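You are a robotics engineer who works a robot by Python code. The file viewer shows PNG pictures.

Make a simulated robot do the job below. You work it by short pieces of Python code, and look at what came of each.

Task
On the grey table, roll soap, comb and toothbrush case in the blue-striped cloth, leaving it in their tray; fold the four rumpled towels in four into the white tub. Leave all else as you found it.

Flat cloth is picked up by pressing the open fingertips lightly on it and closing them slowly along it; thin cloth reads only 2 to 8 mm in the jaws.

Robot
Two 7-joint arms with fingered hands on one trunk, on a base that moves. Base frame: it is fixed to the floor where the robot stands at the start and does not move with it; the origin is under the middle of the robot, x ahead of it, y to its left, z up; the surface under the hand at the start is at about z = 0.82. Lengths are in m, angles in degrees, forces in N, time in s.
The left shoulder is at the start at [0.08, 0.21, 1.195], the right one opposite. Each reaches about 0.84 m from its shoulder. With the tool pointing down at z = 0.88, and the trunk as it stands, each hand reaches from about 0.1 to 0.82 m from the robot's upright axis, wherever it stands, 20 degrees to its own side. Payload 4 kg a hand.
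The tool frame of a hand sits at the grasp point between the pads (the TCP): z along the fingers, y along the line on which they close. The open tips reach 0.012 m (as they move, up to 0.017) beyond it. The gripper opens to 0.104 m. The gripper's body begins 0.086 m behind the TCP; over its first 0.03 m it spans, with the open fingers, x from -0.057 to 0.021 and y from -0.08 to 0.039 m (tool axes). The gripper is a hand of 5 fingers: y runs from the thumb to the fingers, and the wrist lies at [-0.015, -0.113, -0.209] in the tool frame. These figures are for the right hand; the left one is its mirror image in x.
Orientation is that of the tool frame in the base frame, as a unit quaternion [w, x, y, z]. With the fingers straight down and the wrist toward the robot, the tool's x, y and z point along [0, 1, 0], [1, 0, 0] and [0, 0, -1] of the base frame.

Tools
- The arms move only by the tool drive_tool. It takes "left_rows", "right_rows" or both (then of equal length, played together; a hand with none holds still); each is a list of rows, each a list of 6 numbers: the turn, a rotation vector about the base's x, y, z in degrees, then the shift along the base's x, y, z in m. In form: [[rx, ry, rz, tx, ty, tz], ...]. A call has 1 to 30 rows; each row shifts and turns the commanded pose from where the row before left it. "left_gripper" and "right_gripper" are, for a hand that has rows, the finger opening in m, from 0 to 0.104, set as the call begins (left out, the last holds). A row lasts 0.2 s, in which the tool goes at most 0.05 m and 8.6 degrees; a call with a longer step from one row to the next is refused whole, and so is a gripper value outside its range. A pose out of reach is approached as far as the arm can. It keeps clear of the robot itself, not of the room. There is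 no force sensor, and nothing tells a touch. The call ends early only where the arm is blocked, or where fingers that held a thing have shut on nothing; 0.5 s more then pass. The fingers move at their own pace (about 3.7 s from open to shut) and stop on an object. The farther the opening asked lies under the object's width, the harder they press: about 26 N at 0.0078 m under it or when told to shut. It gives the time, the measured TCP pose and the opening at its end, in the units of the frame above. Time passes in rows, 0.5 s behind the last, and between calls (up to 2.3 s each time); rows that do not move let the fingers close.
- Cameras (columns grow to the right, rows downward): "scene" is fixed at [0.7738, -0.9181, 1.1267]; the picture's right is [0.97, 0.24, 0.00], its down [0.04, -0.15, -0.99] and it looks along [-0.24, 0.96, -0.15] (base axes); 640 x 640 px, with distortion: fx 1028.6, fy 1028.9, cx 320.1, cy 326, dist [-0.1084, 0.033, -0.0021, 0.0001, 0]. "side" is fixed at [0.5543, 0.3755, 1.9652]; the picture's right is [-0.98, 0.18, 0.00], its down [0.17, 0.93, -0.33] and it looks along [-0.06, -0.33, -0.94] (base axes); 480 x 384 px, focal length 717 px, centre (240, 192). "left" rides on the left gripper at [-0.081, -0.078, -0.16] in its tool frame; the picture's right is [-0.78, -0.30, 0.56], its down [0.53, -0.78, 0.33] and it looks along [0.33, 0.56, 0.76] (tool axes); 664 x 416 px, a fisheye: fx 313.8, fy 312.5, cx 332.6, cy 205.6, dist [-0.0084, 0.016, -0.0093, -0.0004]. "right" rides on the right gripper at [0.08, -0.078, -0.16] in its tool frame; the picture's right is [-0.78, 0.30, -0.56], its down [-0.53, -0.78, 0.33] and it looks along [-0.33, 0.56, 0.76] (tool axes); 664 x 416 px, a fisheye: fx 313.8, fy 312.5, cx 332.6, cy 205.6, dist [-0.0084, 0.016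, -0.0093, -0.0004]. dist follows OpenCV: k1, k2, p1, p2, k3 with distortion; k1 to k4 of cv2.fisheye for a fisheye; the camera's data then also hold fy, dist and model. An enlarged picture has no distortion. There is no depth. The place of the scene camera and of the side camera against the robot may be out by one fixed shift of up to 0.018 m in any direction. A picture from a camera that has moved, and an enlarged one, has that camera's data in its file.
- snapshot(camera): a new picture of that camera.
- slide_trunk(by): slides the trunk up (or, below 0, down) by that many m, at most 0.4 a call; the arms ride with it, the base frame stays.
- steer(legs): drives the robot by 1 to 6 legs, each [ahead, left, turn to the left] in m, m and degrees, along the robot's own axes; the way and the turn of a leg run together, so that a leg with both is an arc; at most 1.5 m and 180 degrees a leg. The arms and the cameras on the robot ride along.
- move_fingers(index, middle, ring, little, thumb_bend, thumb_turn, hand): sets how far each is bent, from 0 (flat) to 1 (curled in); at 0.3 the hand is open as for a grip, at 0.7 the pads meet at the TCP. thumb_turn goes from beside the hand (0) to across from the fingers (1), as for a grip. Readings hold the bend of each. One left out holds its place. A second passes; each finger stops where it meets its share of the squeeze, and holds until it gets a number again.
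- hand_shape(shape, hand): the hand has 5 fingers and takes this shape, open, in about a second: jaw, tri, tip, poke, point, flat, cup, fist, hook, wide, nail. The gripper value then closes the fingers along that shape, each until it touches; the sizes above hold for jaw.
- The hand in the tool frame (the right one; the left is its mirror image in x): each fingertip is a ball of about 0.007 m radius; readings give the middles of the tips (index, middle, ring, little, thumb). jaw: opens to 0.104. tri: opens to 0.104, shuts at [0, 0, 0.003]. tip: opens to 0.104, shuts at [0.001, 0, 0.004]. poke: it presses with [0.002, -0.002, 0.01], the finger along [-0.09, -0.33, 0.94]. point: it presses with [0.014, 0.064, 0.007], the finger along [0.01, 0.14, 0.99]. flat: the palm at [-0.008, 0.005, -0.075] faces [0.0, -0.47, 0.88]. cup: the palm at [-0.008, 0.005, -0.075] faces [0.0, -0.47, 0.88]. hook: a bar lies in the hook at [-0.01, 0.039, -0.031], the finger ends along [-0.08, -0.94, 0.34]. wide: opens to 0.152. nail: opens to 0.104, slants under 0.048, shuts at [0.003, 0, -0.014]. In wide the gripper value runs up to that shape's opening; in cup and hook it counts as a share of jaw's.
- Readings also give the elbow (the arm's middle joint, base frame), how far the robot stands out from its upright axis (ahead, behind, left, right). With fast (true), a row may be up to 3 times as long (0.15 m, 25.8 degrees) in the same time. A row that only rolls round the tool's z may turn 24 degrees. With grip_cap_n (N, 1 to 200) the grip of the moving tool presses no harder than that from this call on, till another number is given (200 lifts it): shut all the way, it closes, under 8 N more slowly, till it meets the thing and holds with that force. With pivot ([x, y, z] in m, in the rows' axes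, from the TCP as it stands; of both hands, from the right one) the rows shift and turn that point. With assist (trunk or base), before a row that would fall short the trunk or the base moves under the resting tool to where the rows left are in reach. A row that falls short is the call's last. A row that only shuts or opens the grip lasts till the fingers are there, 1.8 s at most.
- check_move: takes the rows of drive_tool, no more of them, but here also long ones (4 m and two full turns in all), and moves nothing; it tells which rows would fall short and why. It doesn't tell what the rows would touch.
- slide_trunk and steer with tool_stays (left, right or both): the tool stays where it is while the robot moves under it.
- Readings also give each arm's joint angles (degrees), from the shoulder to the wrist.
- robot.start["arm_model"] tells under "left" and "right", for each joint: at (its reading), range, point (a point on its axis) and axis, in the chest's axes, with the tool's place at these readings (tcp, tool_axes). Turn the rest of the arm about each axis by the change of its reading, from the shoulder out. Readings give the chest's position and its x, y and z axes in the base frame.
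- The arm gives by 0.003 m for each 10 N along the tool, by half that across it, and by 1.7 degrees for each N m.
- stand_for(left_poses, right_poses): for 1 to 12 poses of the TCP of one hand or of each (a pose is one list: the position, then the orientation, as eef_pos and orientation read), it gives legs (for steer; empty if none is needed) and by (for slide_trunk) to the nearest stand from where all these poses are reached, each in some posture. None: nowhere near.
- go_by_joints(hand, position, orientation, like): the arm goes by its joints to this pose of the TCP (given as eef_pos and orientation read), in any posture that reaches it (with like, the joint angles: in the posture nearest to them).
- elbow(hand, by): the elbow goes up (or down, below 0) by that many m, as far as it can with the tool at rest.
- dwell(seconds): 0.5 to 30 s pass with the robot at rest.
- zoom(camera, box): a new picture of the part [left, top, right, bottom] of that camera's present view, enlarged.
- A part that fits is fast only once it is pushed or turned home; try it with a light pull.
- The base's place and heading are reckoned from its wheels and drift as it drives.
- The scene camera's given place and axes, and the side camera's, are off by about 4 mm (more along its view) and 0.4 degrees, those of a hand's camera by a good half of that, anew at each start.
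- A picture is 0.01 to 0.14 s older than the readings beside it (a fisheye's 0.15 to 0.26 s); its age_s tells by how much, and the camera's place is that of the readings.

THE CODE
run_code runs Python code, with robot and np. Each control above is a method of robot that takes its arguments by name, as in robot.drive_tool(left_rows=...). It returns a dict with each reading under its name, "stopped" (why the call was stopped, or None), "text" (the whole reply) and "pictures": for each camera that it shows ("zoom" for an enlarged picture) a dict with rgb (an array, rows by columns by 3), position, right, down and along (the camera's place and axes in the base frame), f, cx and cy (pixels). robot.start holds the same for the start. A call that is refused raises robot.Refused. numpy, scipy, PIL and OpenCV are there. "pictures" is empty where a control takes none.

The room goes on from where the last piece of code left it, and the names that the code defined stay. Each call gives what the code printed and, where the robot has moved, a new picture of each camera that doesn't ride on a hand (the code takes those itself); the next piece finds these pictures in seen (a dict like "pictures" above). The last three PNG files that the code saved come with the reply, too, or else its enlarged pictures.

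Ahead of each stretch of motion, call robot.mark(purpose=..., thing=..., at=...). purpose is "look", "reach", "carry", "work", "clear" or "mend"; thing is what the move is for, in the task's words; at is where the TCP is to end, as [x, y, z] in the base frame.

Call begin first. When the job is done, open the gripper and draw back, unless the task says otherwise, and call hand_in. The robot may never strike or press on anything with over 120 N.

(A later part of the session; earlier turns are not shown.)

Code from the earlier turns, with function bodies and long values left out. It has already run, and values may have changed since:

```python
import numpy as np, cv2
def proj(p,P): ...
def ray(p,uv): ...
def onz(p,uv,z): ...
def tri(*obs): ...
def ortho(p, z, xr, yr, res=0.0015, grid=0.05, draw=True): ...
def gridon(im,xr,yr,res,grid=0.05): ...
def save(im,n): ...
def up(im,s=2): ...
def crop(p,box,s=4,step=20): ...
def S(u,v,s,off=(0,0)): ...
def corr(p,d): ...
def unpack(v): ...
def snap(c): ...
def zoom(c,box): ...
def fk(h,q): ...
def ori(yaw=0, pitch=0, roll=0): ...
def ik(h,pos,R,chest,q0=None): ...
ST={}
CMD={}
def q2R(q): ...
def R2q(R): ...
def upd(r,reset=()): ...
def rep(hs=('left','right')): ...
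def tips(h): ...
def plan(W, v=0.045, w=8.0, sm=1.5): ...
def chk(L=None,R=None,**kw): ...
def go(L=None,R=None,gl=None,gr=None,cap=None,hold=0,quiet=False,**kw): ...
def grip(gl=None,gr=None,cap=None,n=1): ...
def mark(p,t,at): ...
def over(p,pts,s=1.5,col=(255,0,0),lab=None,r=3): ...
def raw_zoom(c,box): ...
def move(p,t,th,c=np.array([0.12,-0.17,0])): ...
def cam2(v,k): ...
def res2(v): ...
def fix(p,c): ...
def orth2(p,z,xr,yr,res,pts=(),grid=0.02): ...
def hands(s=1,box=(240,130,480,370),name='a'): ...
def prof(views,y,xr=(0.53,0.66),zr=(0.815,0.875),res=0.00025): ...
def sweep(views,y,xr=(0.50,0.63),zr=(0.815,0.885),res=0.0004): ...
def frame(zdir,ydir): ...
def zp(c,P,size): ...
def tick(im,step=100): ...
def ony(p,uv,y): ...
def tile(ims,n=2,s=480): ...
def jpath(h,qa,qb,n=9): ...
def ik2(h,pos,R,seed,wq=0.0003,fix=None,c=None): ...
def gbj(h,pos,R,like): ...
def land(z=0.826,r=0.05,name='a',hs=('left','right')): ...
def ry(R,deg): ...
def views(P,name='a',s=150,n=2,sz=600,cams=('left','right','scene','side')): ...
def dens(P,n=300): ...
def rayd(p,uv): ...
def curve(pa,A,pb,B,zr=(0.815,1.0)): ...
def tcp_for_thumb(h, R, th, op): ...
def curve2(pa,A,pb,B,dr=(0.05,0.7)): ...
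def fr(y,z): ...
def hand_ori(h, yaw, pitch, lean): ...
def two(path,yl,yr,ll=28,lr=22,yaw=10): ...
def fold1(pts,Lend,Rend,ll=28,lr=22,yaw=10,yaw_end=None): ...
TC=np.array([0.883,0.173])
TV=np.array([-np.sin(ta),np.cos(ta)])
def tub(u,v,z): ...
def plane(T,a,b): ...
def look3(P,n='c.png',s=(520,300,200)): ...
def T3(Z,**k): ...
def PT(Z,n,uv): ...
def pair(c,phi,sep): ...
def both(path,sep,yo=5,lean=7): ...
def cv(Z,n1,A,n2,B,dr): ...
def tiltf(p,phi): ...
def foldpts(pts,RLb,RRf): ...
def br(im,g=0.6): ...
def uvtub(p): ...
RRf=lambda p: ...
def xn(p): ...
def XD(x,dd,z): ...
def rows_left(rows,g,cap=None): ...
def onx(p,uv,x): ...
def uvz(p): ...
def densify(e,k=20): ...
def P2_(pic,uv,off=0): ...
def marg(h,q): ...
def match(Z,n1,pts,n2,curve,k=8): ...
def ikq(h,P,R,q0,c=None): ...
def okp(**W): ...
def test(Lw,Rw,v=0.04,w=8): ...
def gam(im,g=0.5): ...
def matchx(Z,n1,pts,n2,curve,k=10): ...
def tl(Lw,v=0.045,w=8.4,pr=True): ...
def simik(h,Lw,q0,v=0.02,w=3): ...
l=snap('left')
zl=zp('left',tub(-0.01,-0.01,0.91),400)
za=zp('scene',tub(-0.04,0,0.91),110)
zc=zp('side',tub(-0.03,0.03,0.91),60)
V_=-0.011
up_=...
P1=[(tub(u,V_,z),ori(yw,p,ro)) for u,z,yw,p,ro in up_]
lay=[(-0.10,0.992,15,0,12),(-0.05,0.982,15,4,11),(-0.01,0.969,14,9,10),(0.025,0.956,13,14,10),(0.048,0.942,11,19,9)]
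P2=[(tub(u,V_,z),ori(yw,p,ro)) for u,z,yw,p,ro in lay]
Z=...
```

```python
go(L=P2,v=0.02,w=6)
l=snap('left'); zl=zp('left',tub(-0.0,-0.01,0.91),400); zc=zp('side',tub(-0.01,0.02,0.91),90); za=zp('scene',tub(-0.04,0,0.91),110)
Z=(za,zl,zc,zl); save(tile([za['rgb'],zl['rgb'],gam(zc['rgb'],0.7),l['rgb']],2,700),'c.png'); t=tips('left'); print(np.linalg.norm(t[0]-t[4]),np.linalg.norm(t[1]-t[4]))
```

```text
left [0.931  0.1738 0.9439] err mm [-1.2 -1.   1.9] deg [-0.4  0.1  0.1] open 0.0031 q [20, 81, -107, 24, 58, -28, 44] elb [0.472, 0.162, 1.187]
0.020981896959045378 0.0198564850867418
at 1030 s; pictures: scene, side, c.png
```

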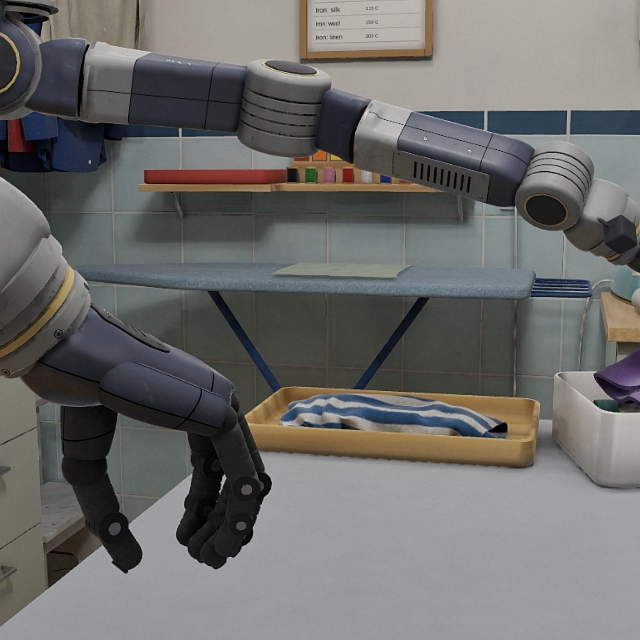

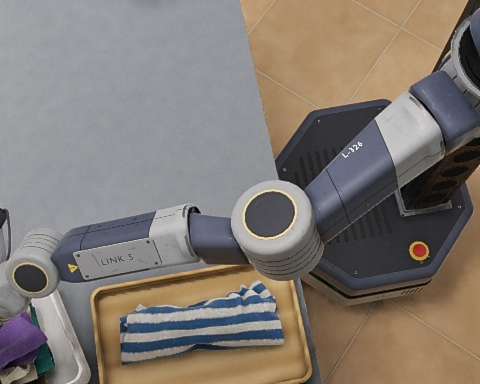

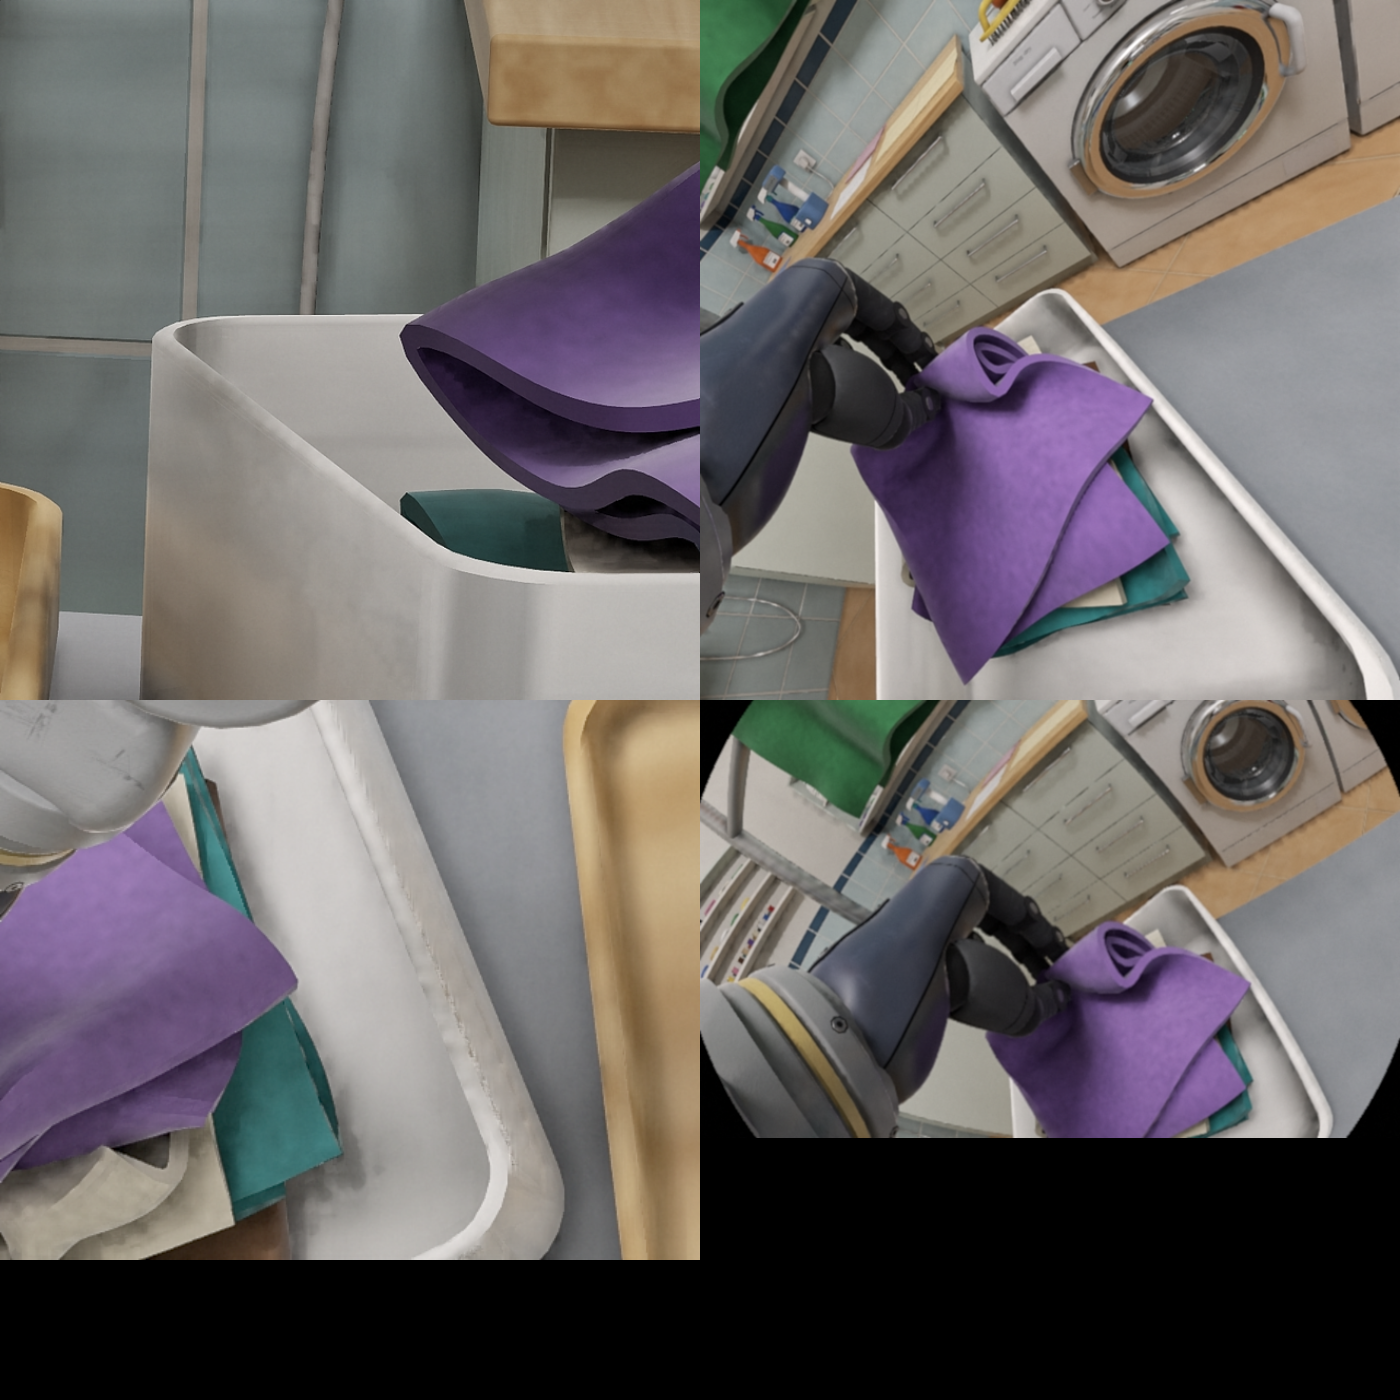

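```python
zc=zp('side',tub(-0.02,0.055,0.905),64); zl2=zp('left',tub(-0.04,0.05,0.9),90)
save(tile([gam(zc['rgb'],0.7),gam(zl2['rgb'],0.7)],2,700),'z.png')
for nm,uv,zs in [('F spine corner',(212,1118),(0.905,)),('cream rolled tip',(105,1148),(0.915,)),('cream bend',(172,1185),(0.91,)),('cream lower NL',(233,1224),(0.89,)),('teal NL',(340,1158),(0.87,))]:
    print(nm,[uvz(onz(*PT(Z,'c',uv),z_)) for z_ in zs])
```

```text
F spine corner [(-0.041, 0.046, 0.905)]
cream rolled tip [(-0.018, 0.044, 0.915)]
cream bend [(-0.028, 0.058, 0.91)]
cream lower NL [(-0.033, 0.068, 0.89)]
teal NL [(-0.058, 0.061, 0.87)]
at 1030 s; pictures: z.png
```

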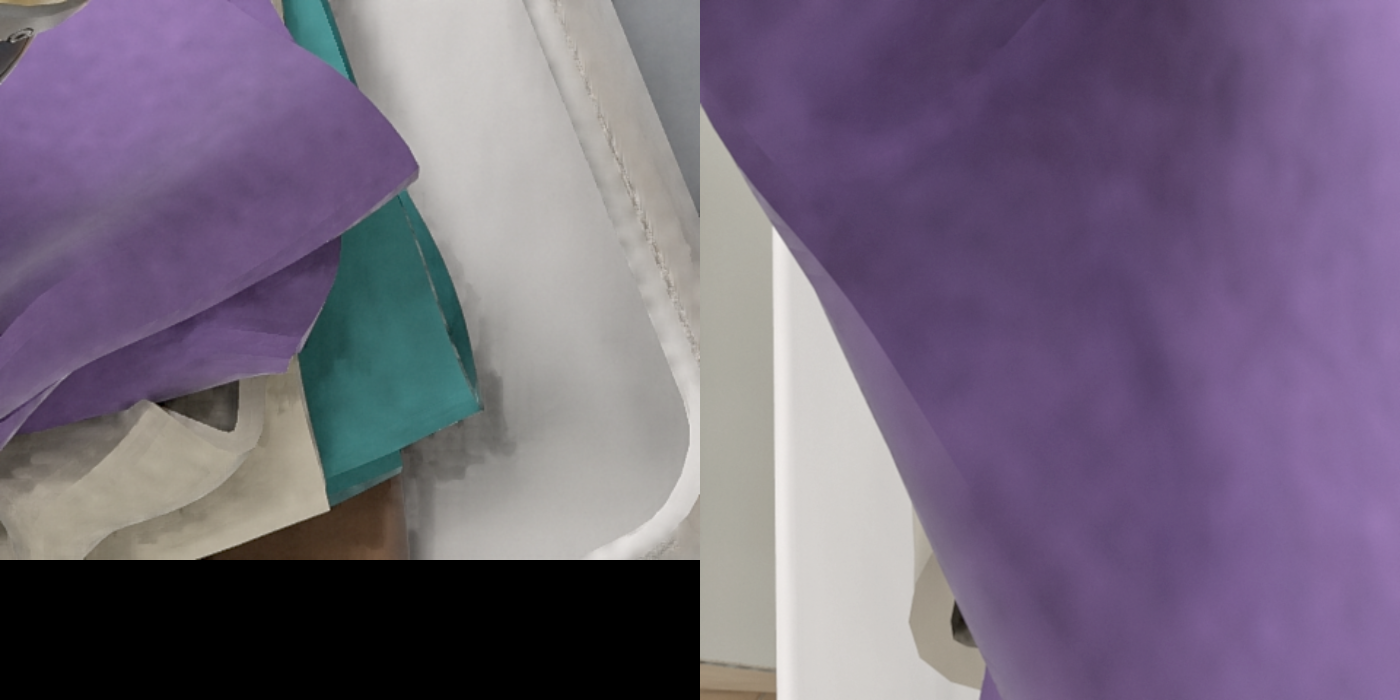

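```python
up_=[(0.02,0.958,13,14,10),(-0.02,0.975,14,8,10),(-0.065,0.995,15,2,10),(-0.11,1.02,15,0,8),(-0.15,1.035,15,2,4)]
P1=[(tub(u,V_,z),ori(yw,p,ro)) for u,z,yw,p,ro in up_]
if tl(P1,v=0.025,w=6):
    mark('mend','purple towel',P1[-1][0])
    go(L=P1,v=0.022,w=6)
    za=zp('scene',tub(-0.04,0,0.90),110); zl=zp('left',tub(0.0,0,0.89),150); zc=zp('side',tub(-0.02,0.02,0.9),100); zd=zp('right',tub(0,0,0.88),70)
    Z=(za,zl,zc,zd); save(tile([p['rgb'] for p in Z],2,700),'c.png')
```

```text
11 every row is in reach
left [0.7399 0.1229 1.0366] err mm [-1.1 -0.7  1.6] deg [-0.3  0.  -0. ] open 0.0014 q [48, 99, -98, 82, 65, -63, 58] elb [0.383, 0.275, 1.28]
at 1033 s; pictures: scene, side, c.png
```

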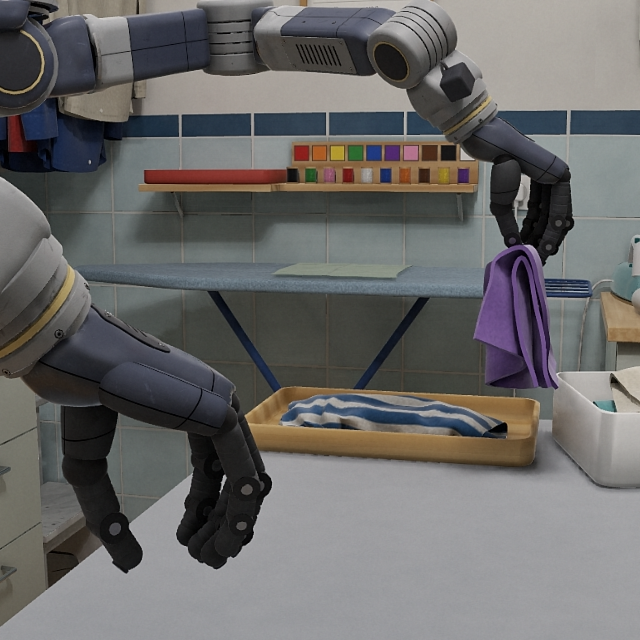

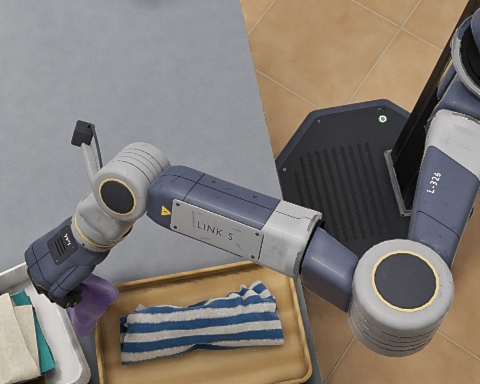

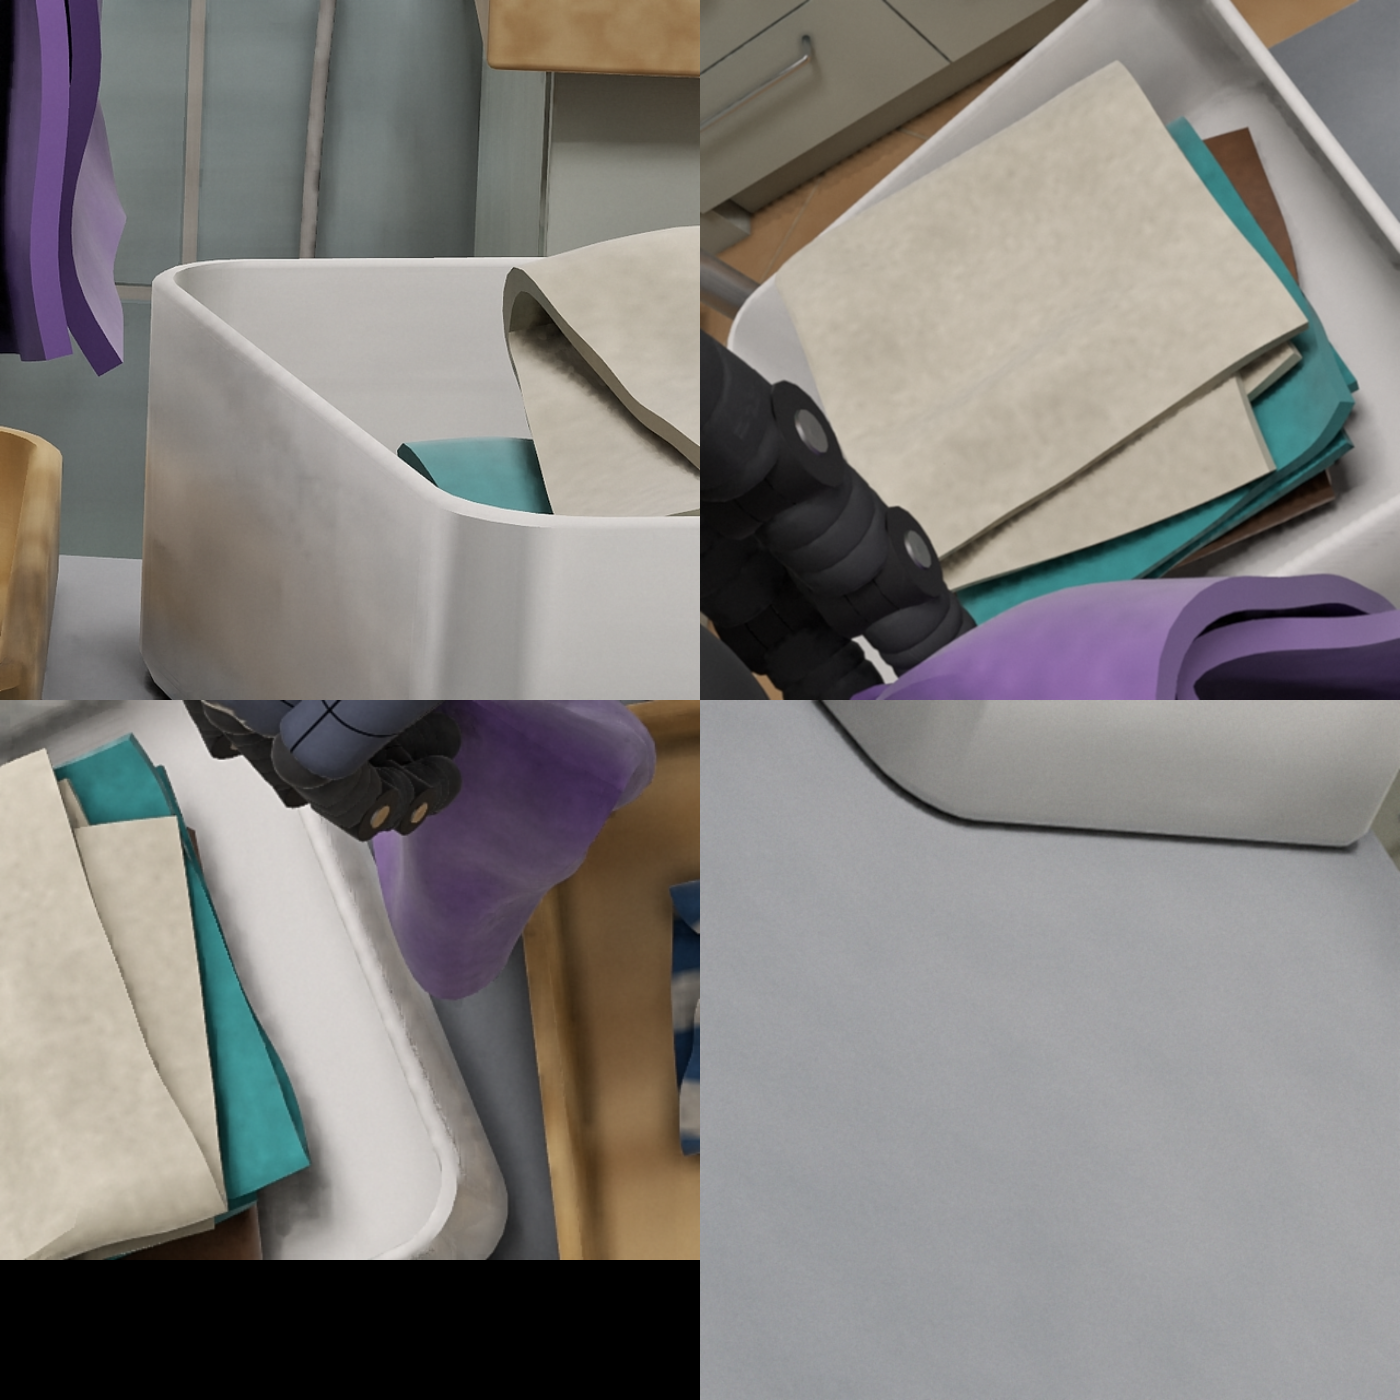

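```python
print('cream top corner',uvz(T3(Z,b=(1307,324),c=(47,749))))
print('cream 2nd corner',uvz(T3(Z,b=(1273,469),c=(176,818))))
print('cream 3rd',uvz(T3(Z,b=(1299,350),c=(64,780))))
t=tips('left'); print(np.linalg.norm(t[0]-t[4]),np.linalg.norm(t[1]-t[4]))
P=np.array(ST['left_eef_pos'])-[0,0,0.055]
Z=look3(P,'c.png',s=(190,220,130))
```

```text
[0.8643 0.0969 0.8869] [0.0016 0.0016]
cream top corner (-0.038, -0.069, 0.887)
[0.8354 0.1185 0.8735] [0.0012 0.0012]
cream 2nd corner (-0.06, -0.04, 0.874)
[0.8636 0.1035 0.8768] [0.0013 0.0013]
cream 3rd (-0.037, -0.062, 0.877)
0.01943038857048412 0.01959438695136949
at 1036 s; pictures: c.png
```

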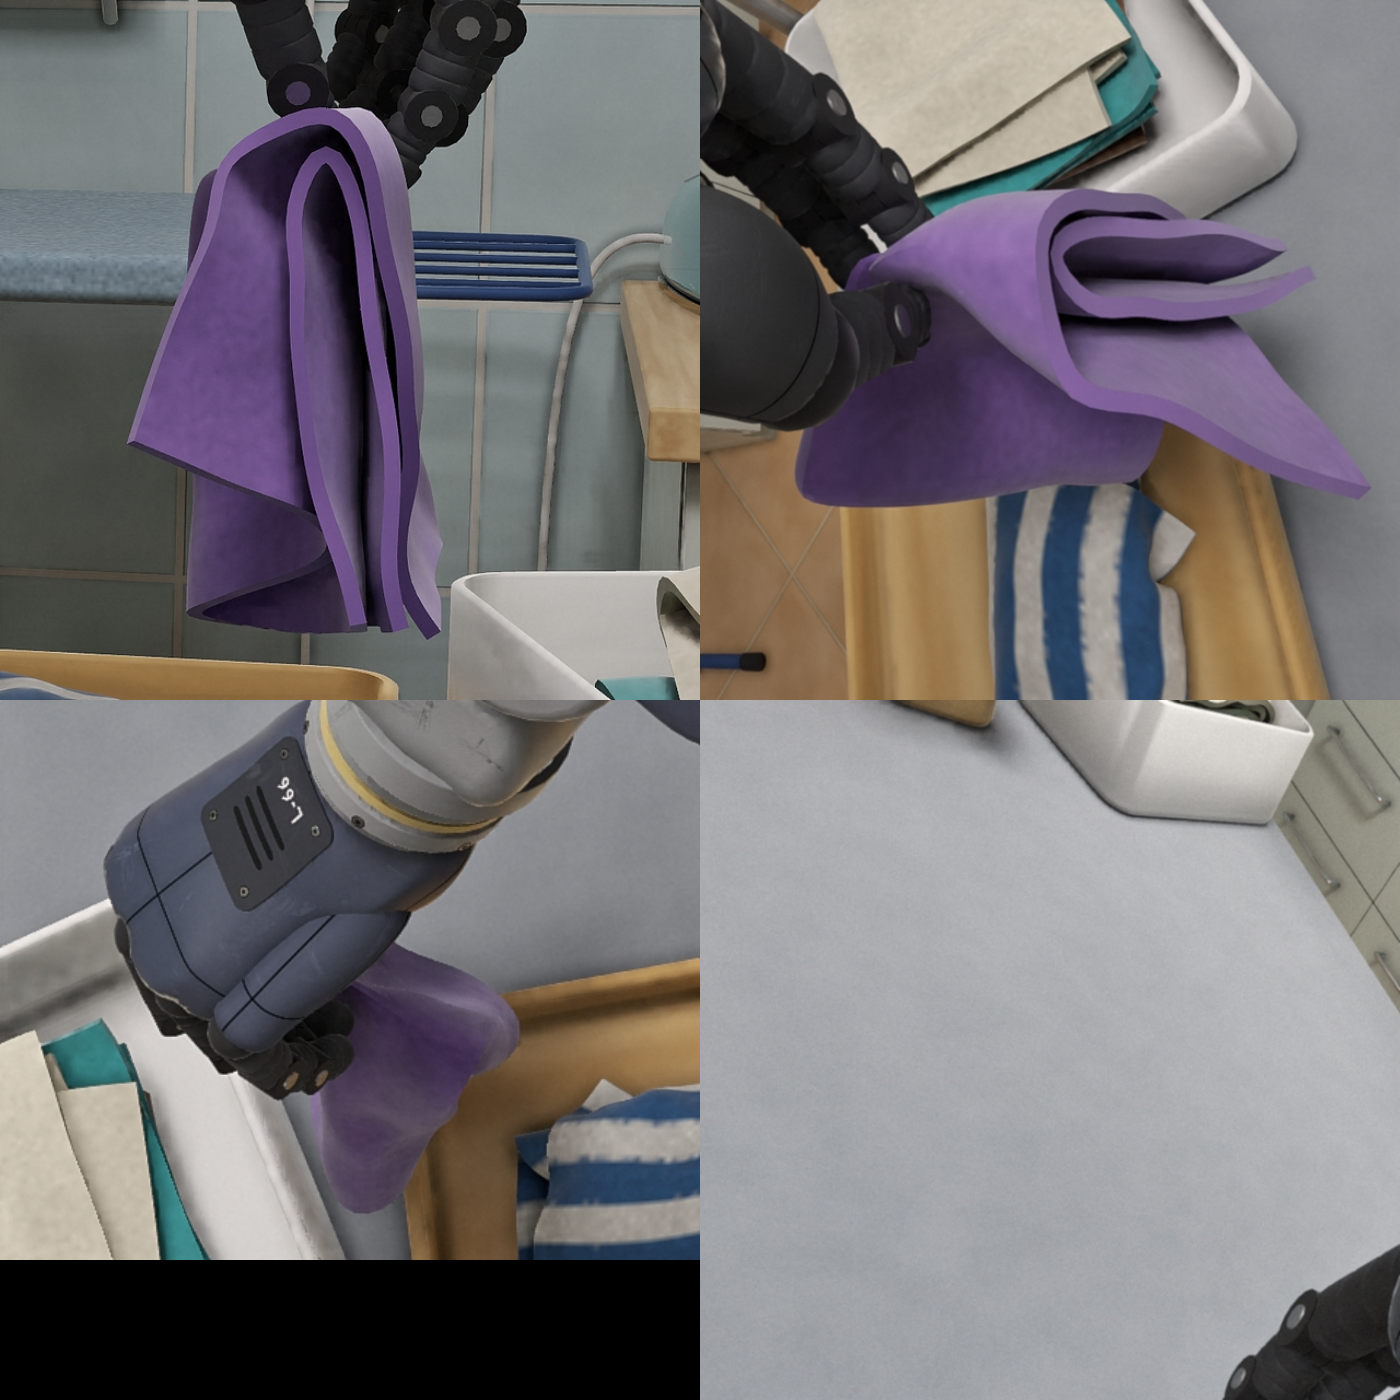

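```python
def onv(pic,uv,v):
    o=np.array(pic['position']); P=onz(pic,uv,o[2]-0.1); dv=P-o
    t=(v-(o[:2]-TC)@TV)/(dv[:2]@TV); return o+t*dv
print('TCP',uvz(ST['left_eef_pos']))
for nm,uv,vs in [('F spine?',(440,545),(0.02,0.04,0.06)),('F outer corner',(432,636),(-0.07,-0.08)),('T spine',(190,612),(-0.01,0.01))]:
    print(nm,[uvz(onv(*PT(Z,'a',uv),v)) for v in vs])
print('outerT',uvz(T3(Z,a=(131,442),b=(1365,492)))); print('innerT',uvz(T3(Z,a=(355,626),b=(1311,272)))); print('innerF',uvz(T3(Z,a=(392,628),b=(1285,247))))
print('Tspine',uvz(T3(Z,a=(190,612),b=(1140,480),c=(517,1030))))
print('spine top',uvz(T3(Z,b=(803,490),c=(362,1208))))
```

```text
TCP (-0.151, -0.011, 1.037)
F spine? [(-0.116, 0.02, 0.92), (-0.111, 0.04, 0.916), (-0.106, 0.06, 0.912)]
F outer corner [(-0.14, -0.07, 0.913), (-0.143, -0.08, 0.916)]
T spine [(-0.194, -0.01, 0.907), (-0.19, 0.01, 0.903)]
[0.6853 0.0512 0.9651] [0.0015 0.0015]
outerT (-0.223, -0.066, 0.965)
[0.7452 0.0546 0.918 ] [0.0008 0.0008]
innerT (-0.164, -0.079, 0.918)
[0.7546 0.0596 0.9168] [0.0007 0.0007]
innerF (-0.153, -0.076, 0.917)
[0.6961 0.1285 0.9029] [0.0015 0.0031 0.002 ]
Tspine (-0.192, 0.005, 0.903)
[0.718  0.1966 0.9972] [0.0212 0.0212]
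spine top (-0.153, 0.065, 0.997)
at 1036 s; pictures: none, as the robot has not moved
```

```python
qr=np.array(ST['right_joint angles'])
Rr=hand_ori('right',-12,0,80); Pr=np.array([0.675,-0.275,1.03])
qb,e,ae,el=ikq('right',Pr,Rr,[44,35,-50,90,83,-60,12]); print(qr.round(),qb.round(),e,ae,el.round(2))
ch=np.array(ST['chest position'])
for s in np.linspace(0,1,7):
    p,Rm,J=fk('right',qr+(qb-qr)*s); print((p+ch).round(3),(J[3]+ch).round(2),(J[5]+ch).round(2))
Lw=[((0.735,0.02,1.07),ori(25,3,2)),((0.72,-0.12,1.09),ori(35,3,2))]
Rw=[((0.62,-0.37,0.98),hand_ori('right',20,10,40)),(Pr,Rr)]
test(Lw,Rw)
```

```text
[  71.  102. -125.   98.  -29.   25.  118.] [ 51.  19. -46.  95.  76. -49.  26.] 5.858156338699557e-06 0.0038786121757989583 [ 0.24 -0.45  0.94]
[ 0.574 -0.439  0.933] [ 0.28 -0.66  1.3 ] [ 0.5  -0.55  1.13]
[ 0.66  -0.339  1.005] [ 0.3  -0.66  1.23] [ 0.53 -0.5   1.12]
[ 0.717 -0.306  1.073] [ 0.31 -0.65  1.15] [ 0.54 -0.46  1.13]
[ 0.748 -0.31   1.098] [ 0.31 -0.61  1.08] [ 0.55 -0.44  1.13]
[ 0.75  -0.314  1.08 ] [ 0.3  -0.57  1.02] [ 0.55 -0.44  1.12]
[ 0.724 -0.298  1.048] [ 0.28 -0.51  0.97] [ 0.54 -0.44  1.1 ]
[ 0.675 -0.275  1.03 ] [ 0.24 -0.45  0.94] [ 0.52 -0.46  1.05]
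13 0.172 0.597 every row is in reach
at 1036 s; pictures: scene, side
```

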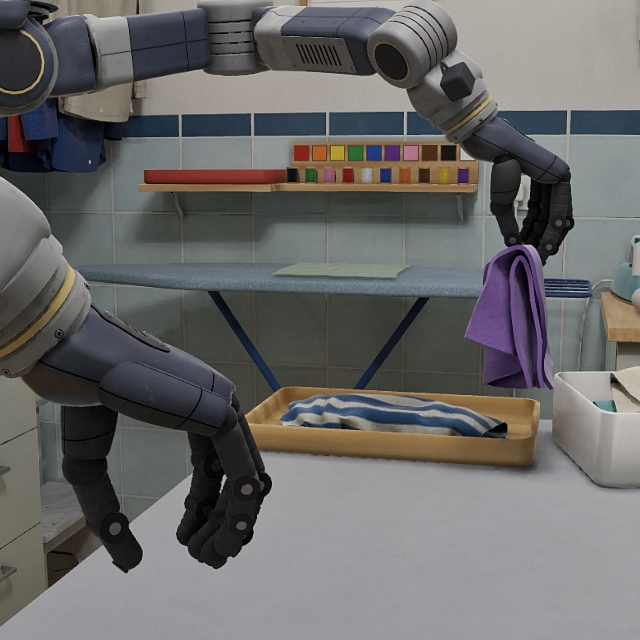

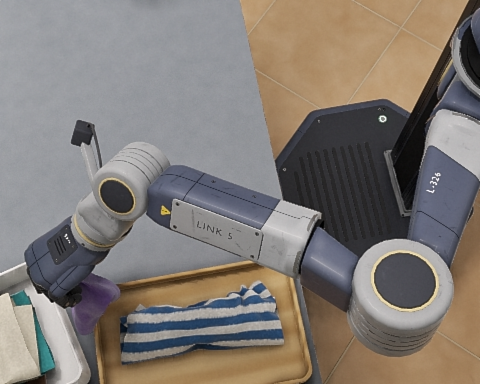

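```python
mark('mend','purple towel',Pr)
gbj('right',Pr,Rr,qb); CMD['right']=(Pr.copy(),Rr)
if tl(Lw,v=0.035,w=6):
    go(L=Lw,R=[None,None],v=0.035,w=6,gr=0.03)
```

```text
left [0.74   0.1226 1.0364] err mm [-1.  -1.   1.4] deg [-0.2  0.1 -0. ] open 0.0014 q [48, 99, -98, 82, 66, -63, 58] elb [0.384, 0.274, 1.28]
right [ 0.675 -0.274  1.03 ] err mm [0. 0. 0.] deg [0. 0. 0.] open 0.0216 q [71, 47, -91, 96, 104, -20, 26] elb [0.252, -0.591, 1.024]
9 every row is in reach
left [ 0.7187 -0.1219  1.0921] err mm [-1.3 -1.9  2.1] deg [-0.5 -0.1 -0.2] open 0.0014 q [5, 105, -97, 68, 67, -95, 95] elb [0.484, 0.09, 1.309]
right [ 0.6749 -0.2749  1.0299] err mm [-0.1  0.1 -0.1] deg [-0.   0.   0.1] open 0.0283 q [71, 47, -91, 96, 103, -20, 27] elb [0.251, -0.591, 1.023]
at 1041 s; pictures: scene, side
```

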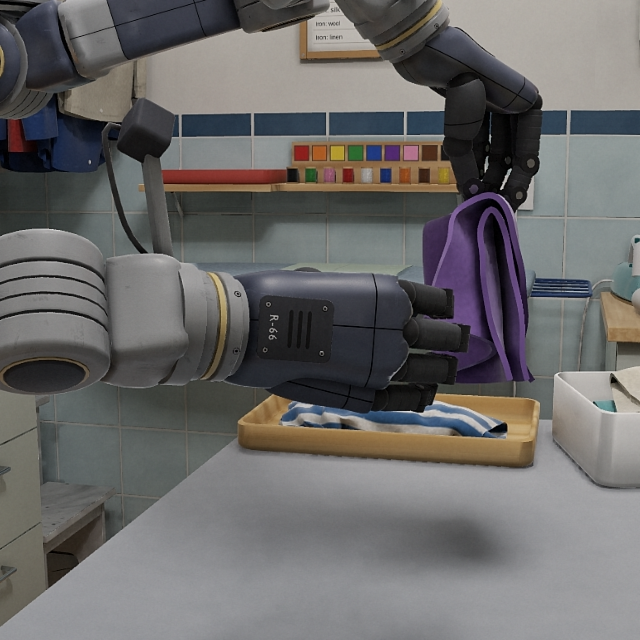

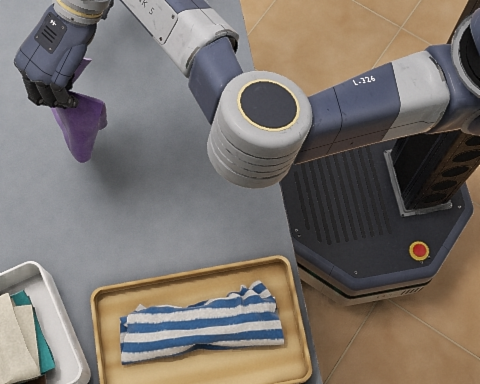

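```python
Z=look3((0.695,-0.19,1.02),'c.png',s=(330,260,200))
```

```text
at 1042 s; pictures: c.png
```

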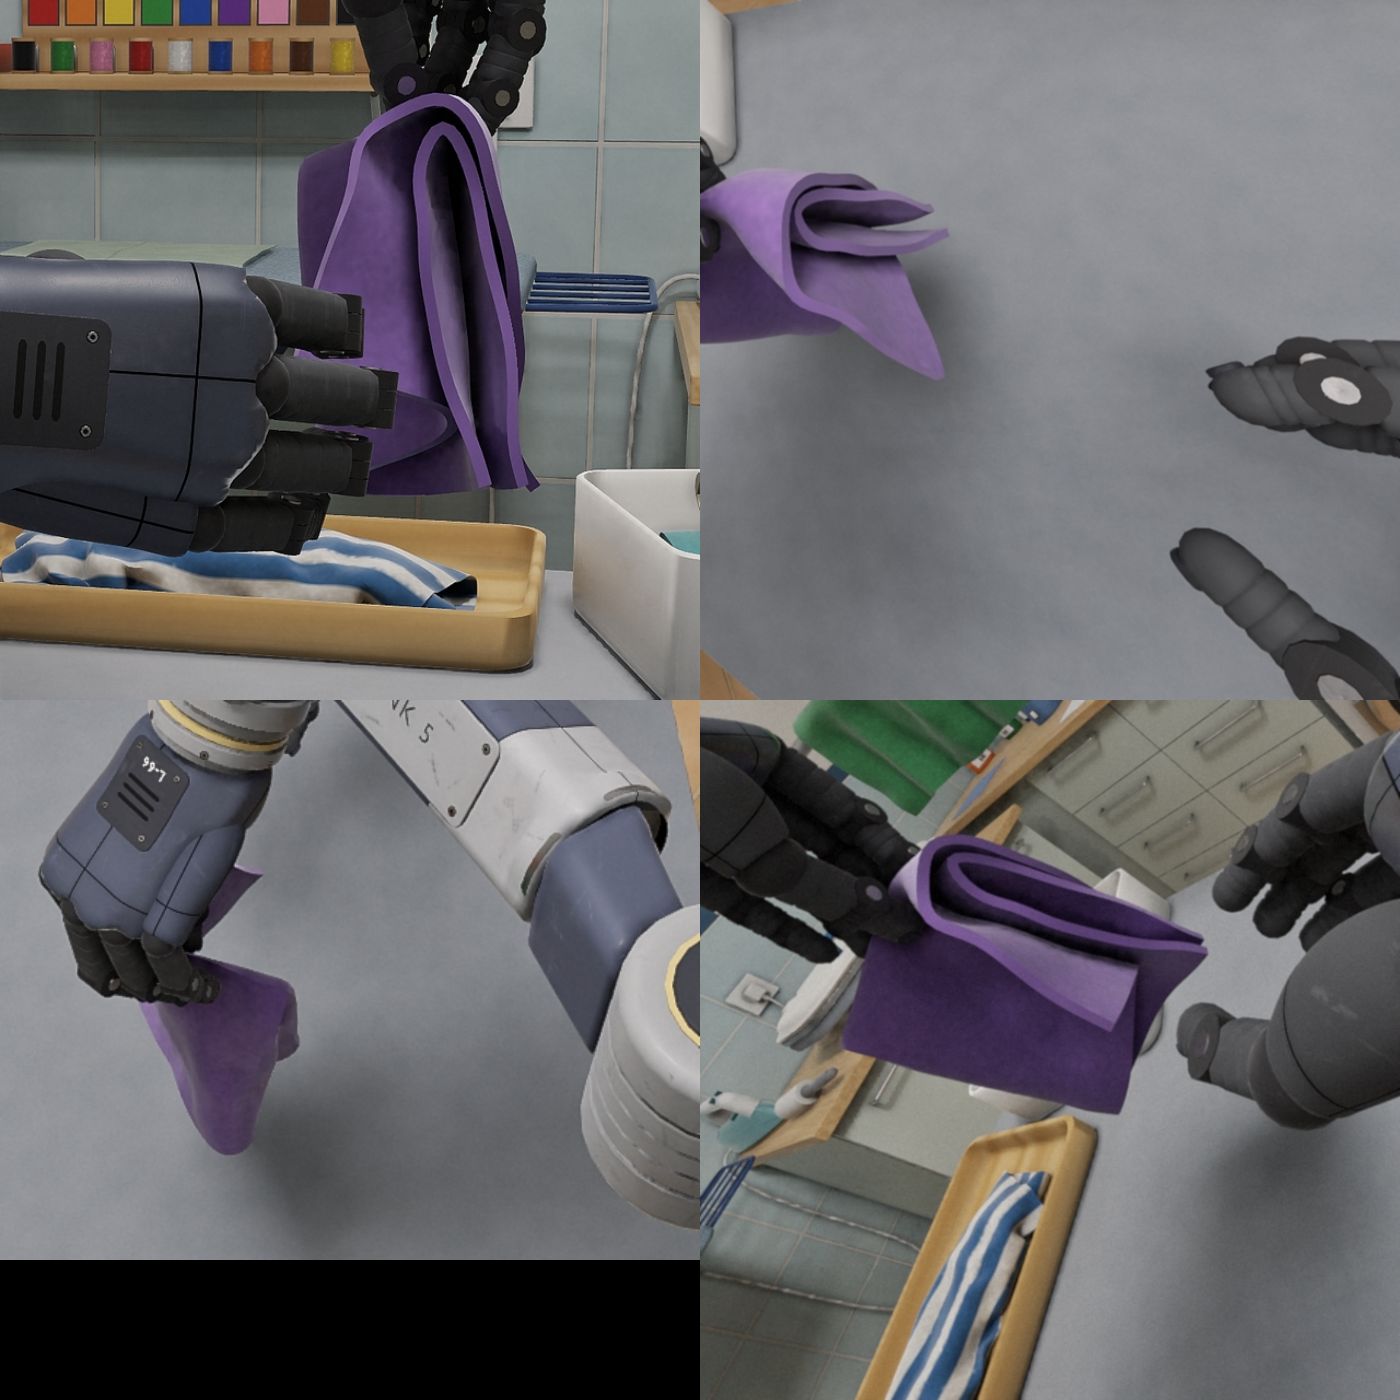

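```python
A_=T3(Z,b=(940,377),c=(261,875),d=(1112,1028)); A2=T3(Z,b=(940,377),d=(1112,1028))
print('open edge'); match(Z,'d',[(1080,1015),(1045,997),(1000,968)],'b',[(940,377),(900,358),(870,335),(835,315),(800,300),(785,270)])
print('end edge'); match(Z,'d',[(1123,1003),(1135,975)],'b',[(940,377),(935,345),(920,310),(900,265)])
print('B',T3(Z,a=(533,488),d=(1200,935)),'D',T3(Z,a=(485,486),b=(946,233),d=(1206,950)))
print(tips('right').round(3))
```

```text
[ 0.676  -0.1956  1.0177] [0.0017 0.002  0.0006]
[ 0.6747 -0.1967  1.0186] [0.0001 0.0001]
open edge
(1080, 1015) [([910.0, 363.0], [0.677, -0.188, 1.029], 0.0), ([785.0, 270.0], [0.707, -0.117, 0.996], 5.6)]
(1045, 997) [([866.0, 332.0], [0.684, -0.173, 1.039], 0.1), ([861.0, 330.0], [0.685, -0.171, 1.038], 0.1)]
(1000, 968) [([831.0, 313.0], [0.689, -0.166, 1.058], 0.1), ([785.0, 270.0], [0.701, -0.141, 1.05], 0.4)]
end edge
(1123, 1003) [([929.0, 332.0], [0.69, -0.191, 1.014], 0.1)]
(1135, 975) [([902.0, 271.0], [0.713, -0.176, 1.004], 0.1)]
[ 0.7576 -0.1717  0.9712] [0.0003 0.0003]
[ 0.7398 -0.1864  0.9747] [0.0023 0.0027 0.0009]
B [ 0.75763775 -0.17170074  0.97118876] D [ 0.73984565 -0.18641544  0.97467084]
[[ 0.698 -0.275  1.035]
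 [ 0.698 -0.278  1.018]
 [ 0.695 -0.284  1.002]
 [ 0.695 -0.298  0.991]
 [ 0.653 -0.267  1.029]]
at 1042 s; pictures: none, as the robot has not moved
```

```python
Rr2=hand_ori('right',-28,16,84); G_=np.array([0.691,-0.180,1.023]); zt=Rr2.apply([0,0,1]); print(zt,Rr2.apply([0,1,0]))
Rw=[(G_-0.045*zt,hand_ori('right',-25,13,83)),(G_,Rr2)]
rows,_=plan({'right':Rw},v=[0.03,0.018]); r=robot.check_move(right_rows=rows['right']); print(r['text'][:400])
if r['text'].startswith('every row'):
    mark('mend','purple towel',G_)
    go(R=Rw,v=[0.03,0.018])
    Z=look3(G_,'c.png',s=(220,130,120))
```

```text
[ 0.49233919  0.86458432 -0.10047921] [ 0.8487437  -0.45128503  0.27563736]
every row is in reach
right fingertips at the last pose, as now bent (base frame): [[0.71, -0.185, 1.034], [0.714, -0.189, 1.018], [0.715, -0.196, 1.002], [0.714, -0.21, 0.991], [0.673, -0.167, 1.016]]
right [ 0.6905 -0.1794  1.0234] err mm [-0.5  0.6  0.4] deg [-0.1  0.3  0.2] open 0.0283 q [50, 48, -106, 95, 113, 32, 7] elb [0.327, -0.563, 1.03]
at 1044 s; pictures: scene, side, c.png
```

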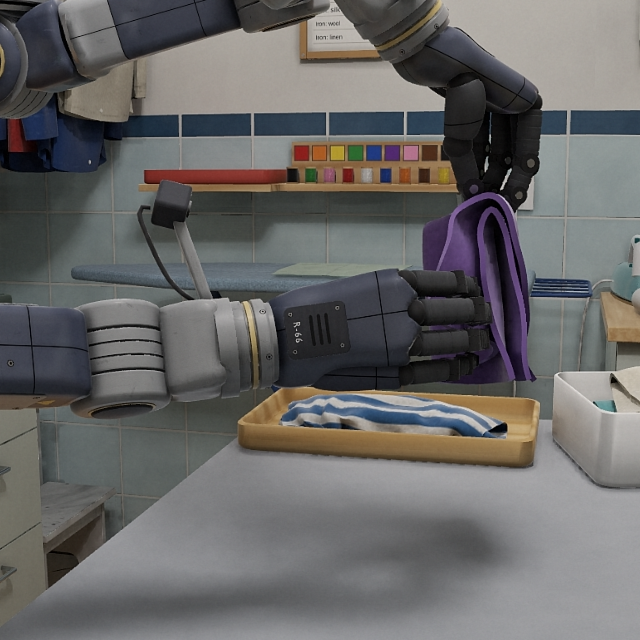

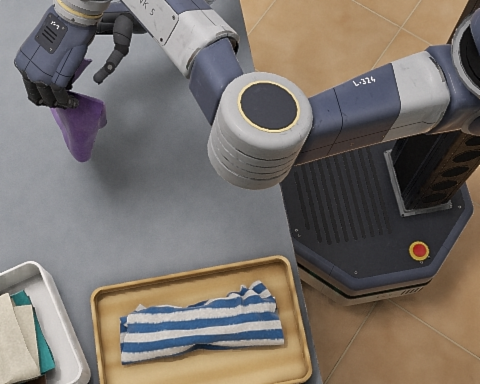

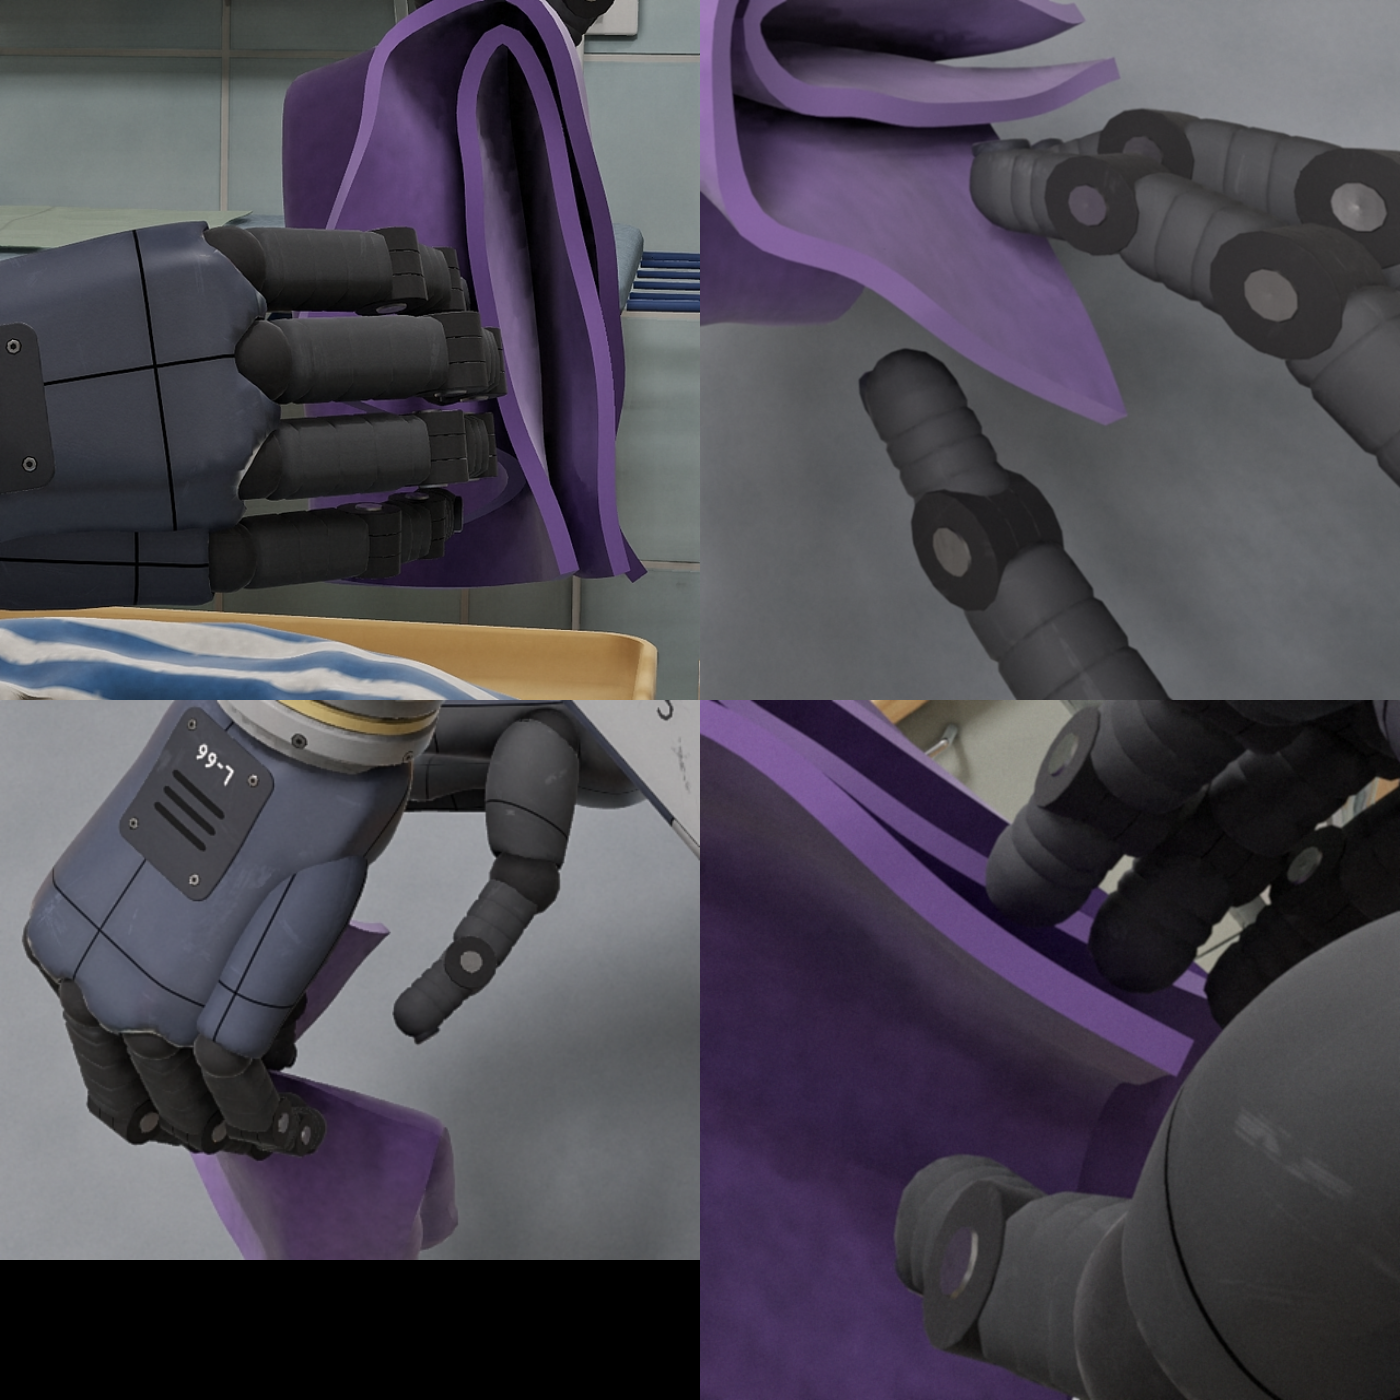

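```python
go(R=[(G_+0.003*Rr2.apply([0,1,0]),Rr2)],v=0.001,gr=0,cap=15,hold=2)
t=tips('right'); print(np.linalg.norm(t[0]-t[4]), np.linalg.norm(t[1]-t[4]))
Z=look3(G_,'c.png',s=(220,130,120))
```

```text
right [ 0.6934 -0.1809  1.0236] err mm [-0.1  0.5 -0.2] deg [ 0.  -0.2  0.2] open 0.0 q [50, 47, -105, 94, 111, 31, 9] elb [0.327, -0.562, 1.029]
0.016693112352104952 0.016648123017325465
at 1047 s; pictures: scene, side, c.png
```

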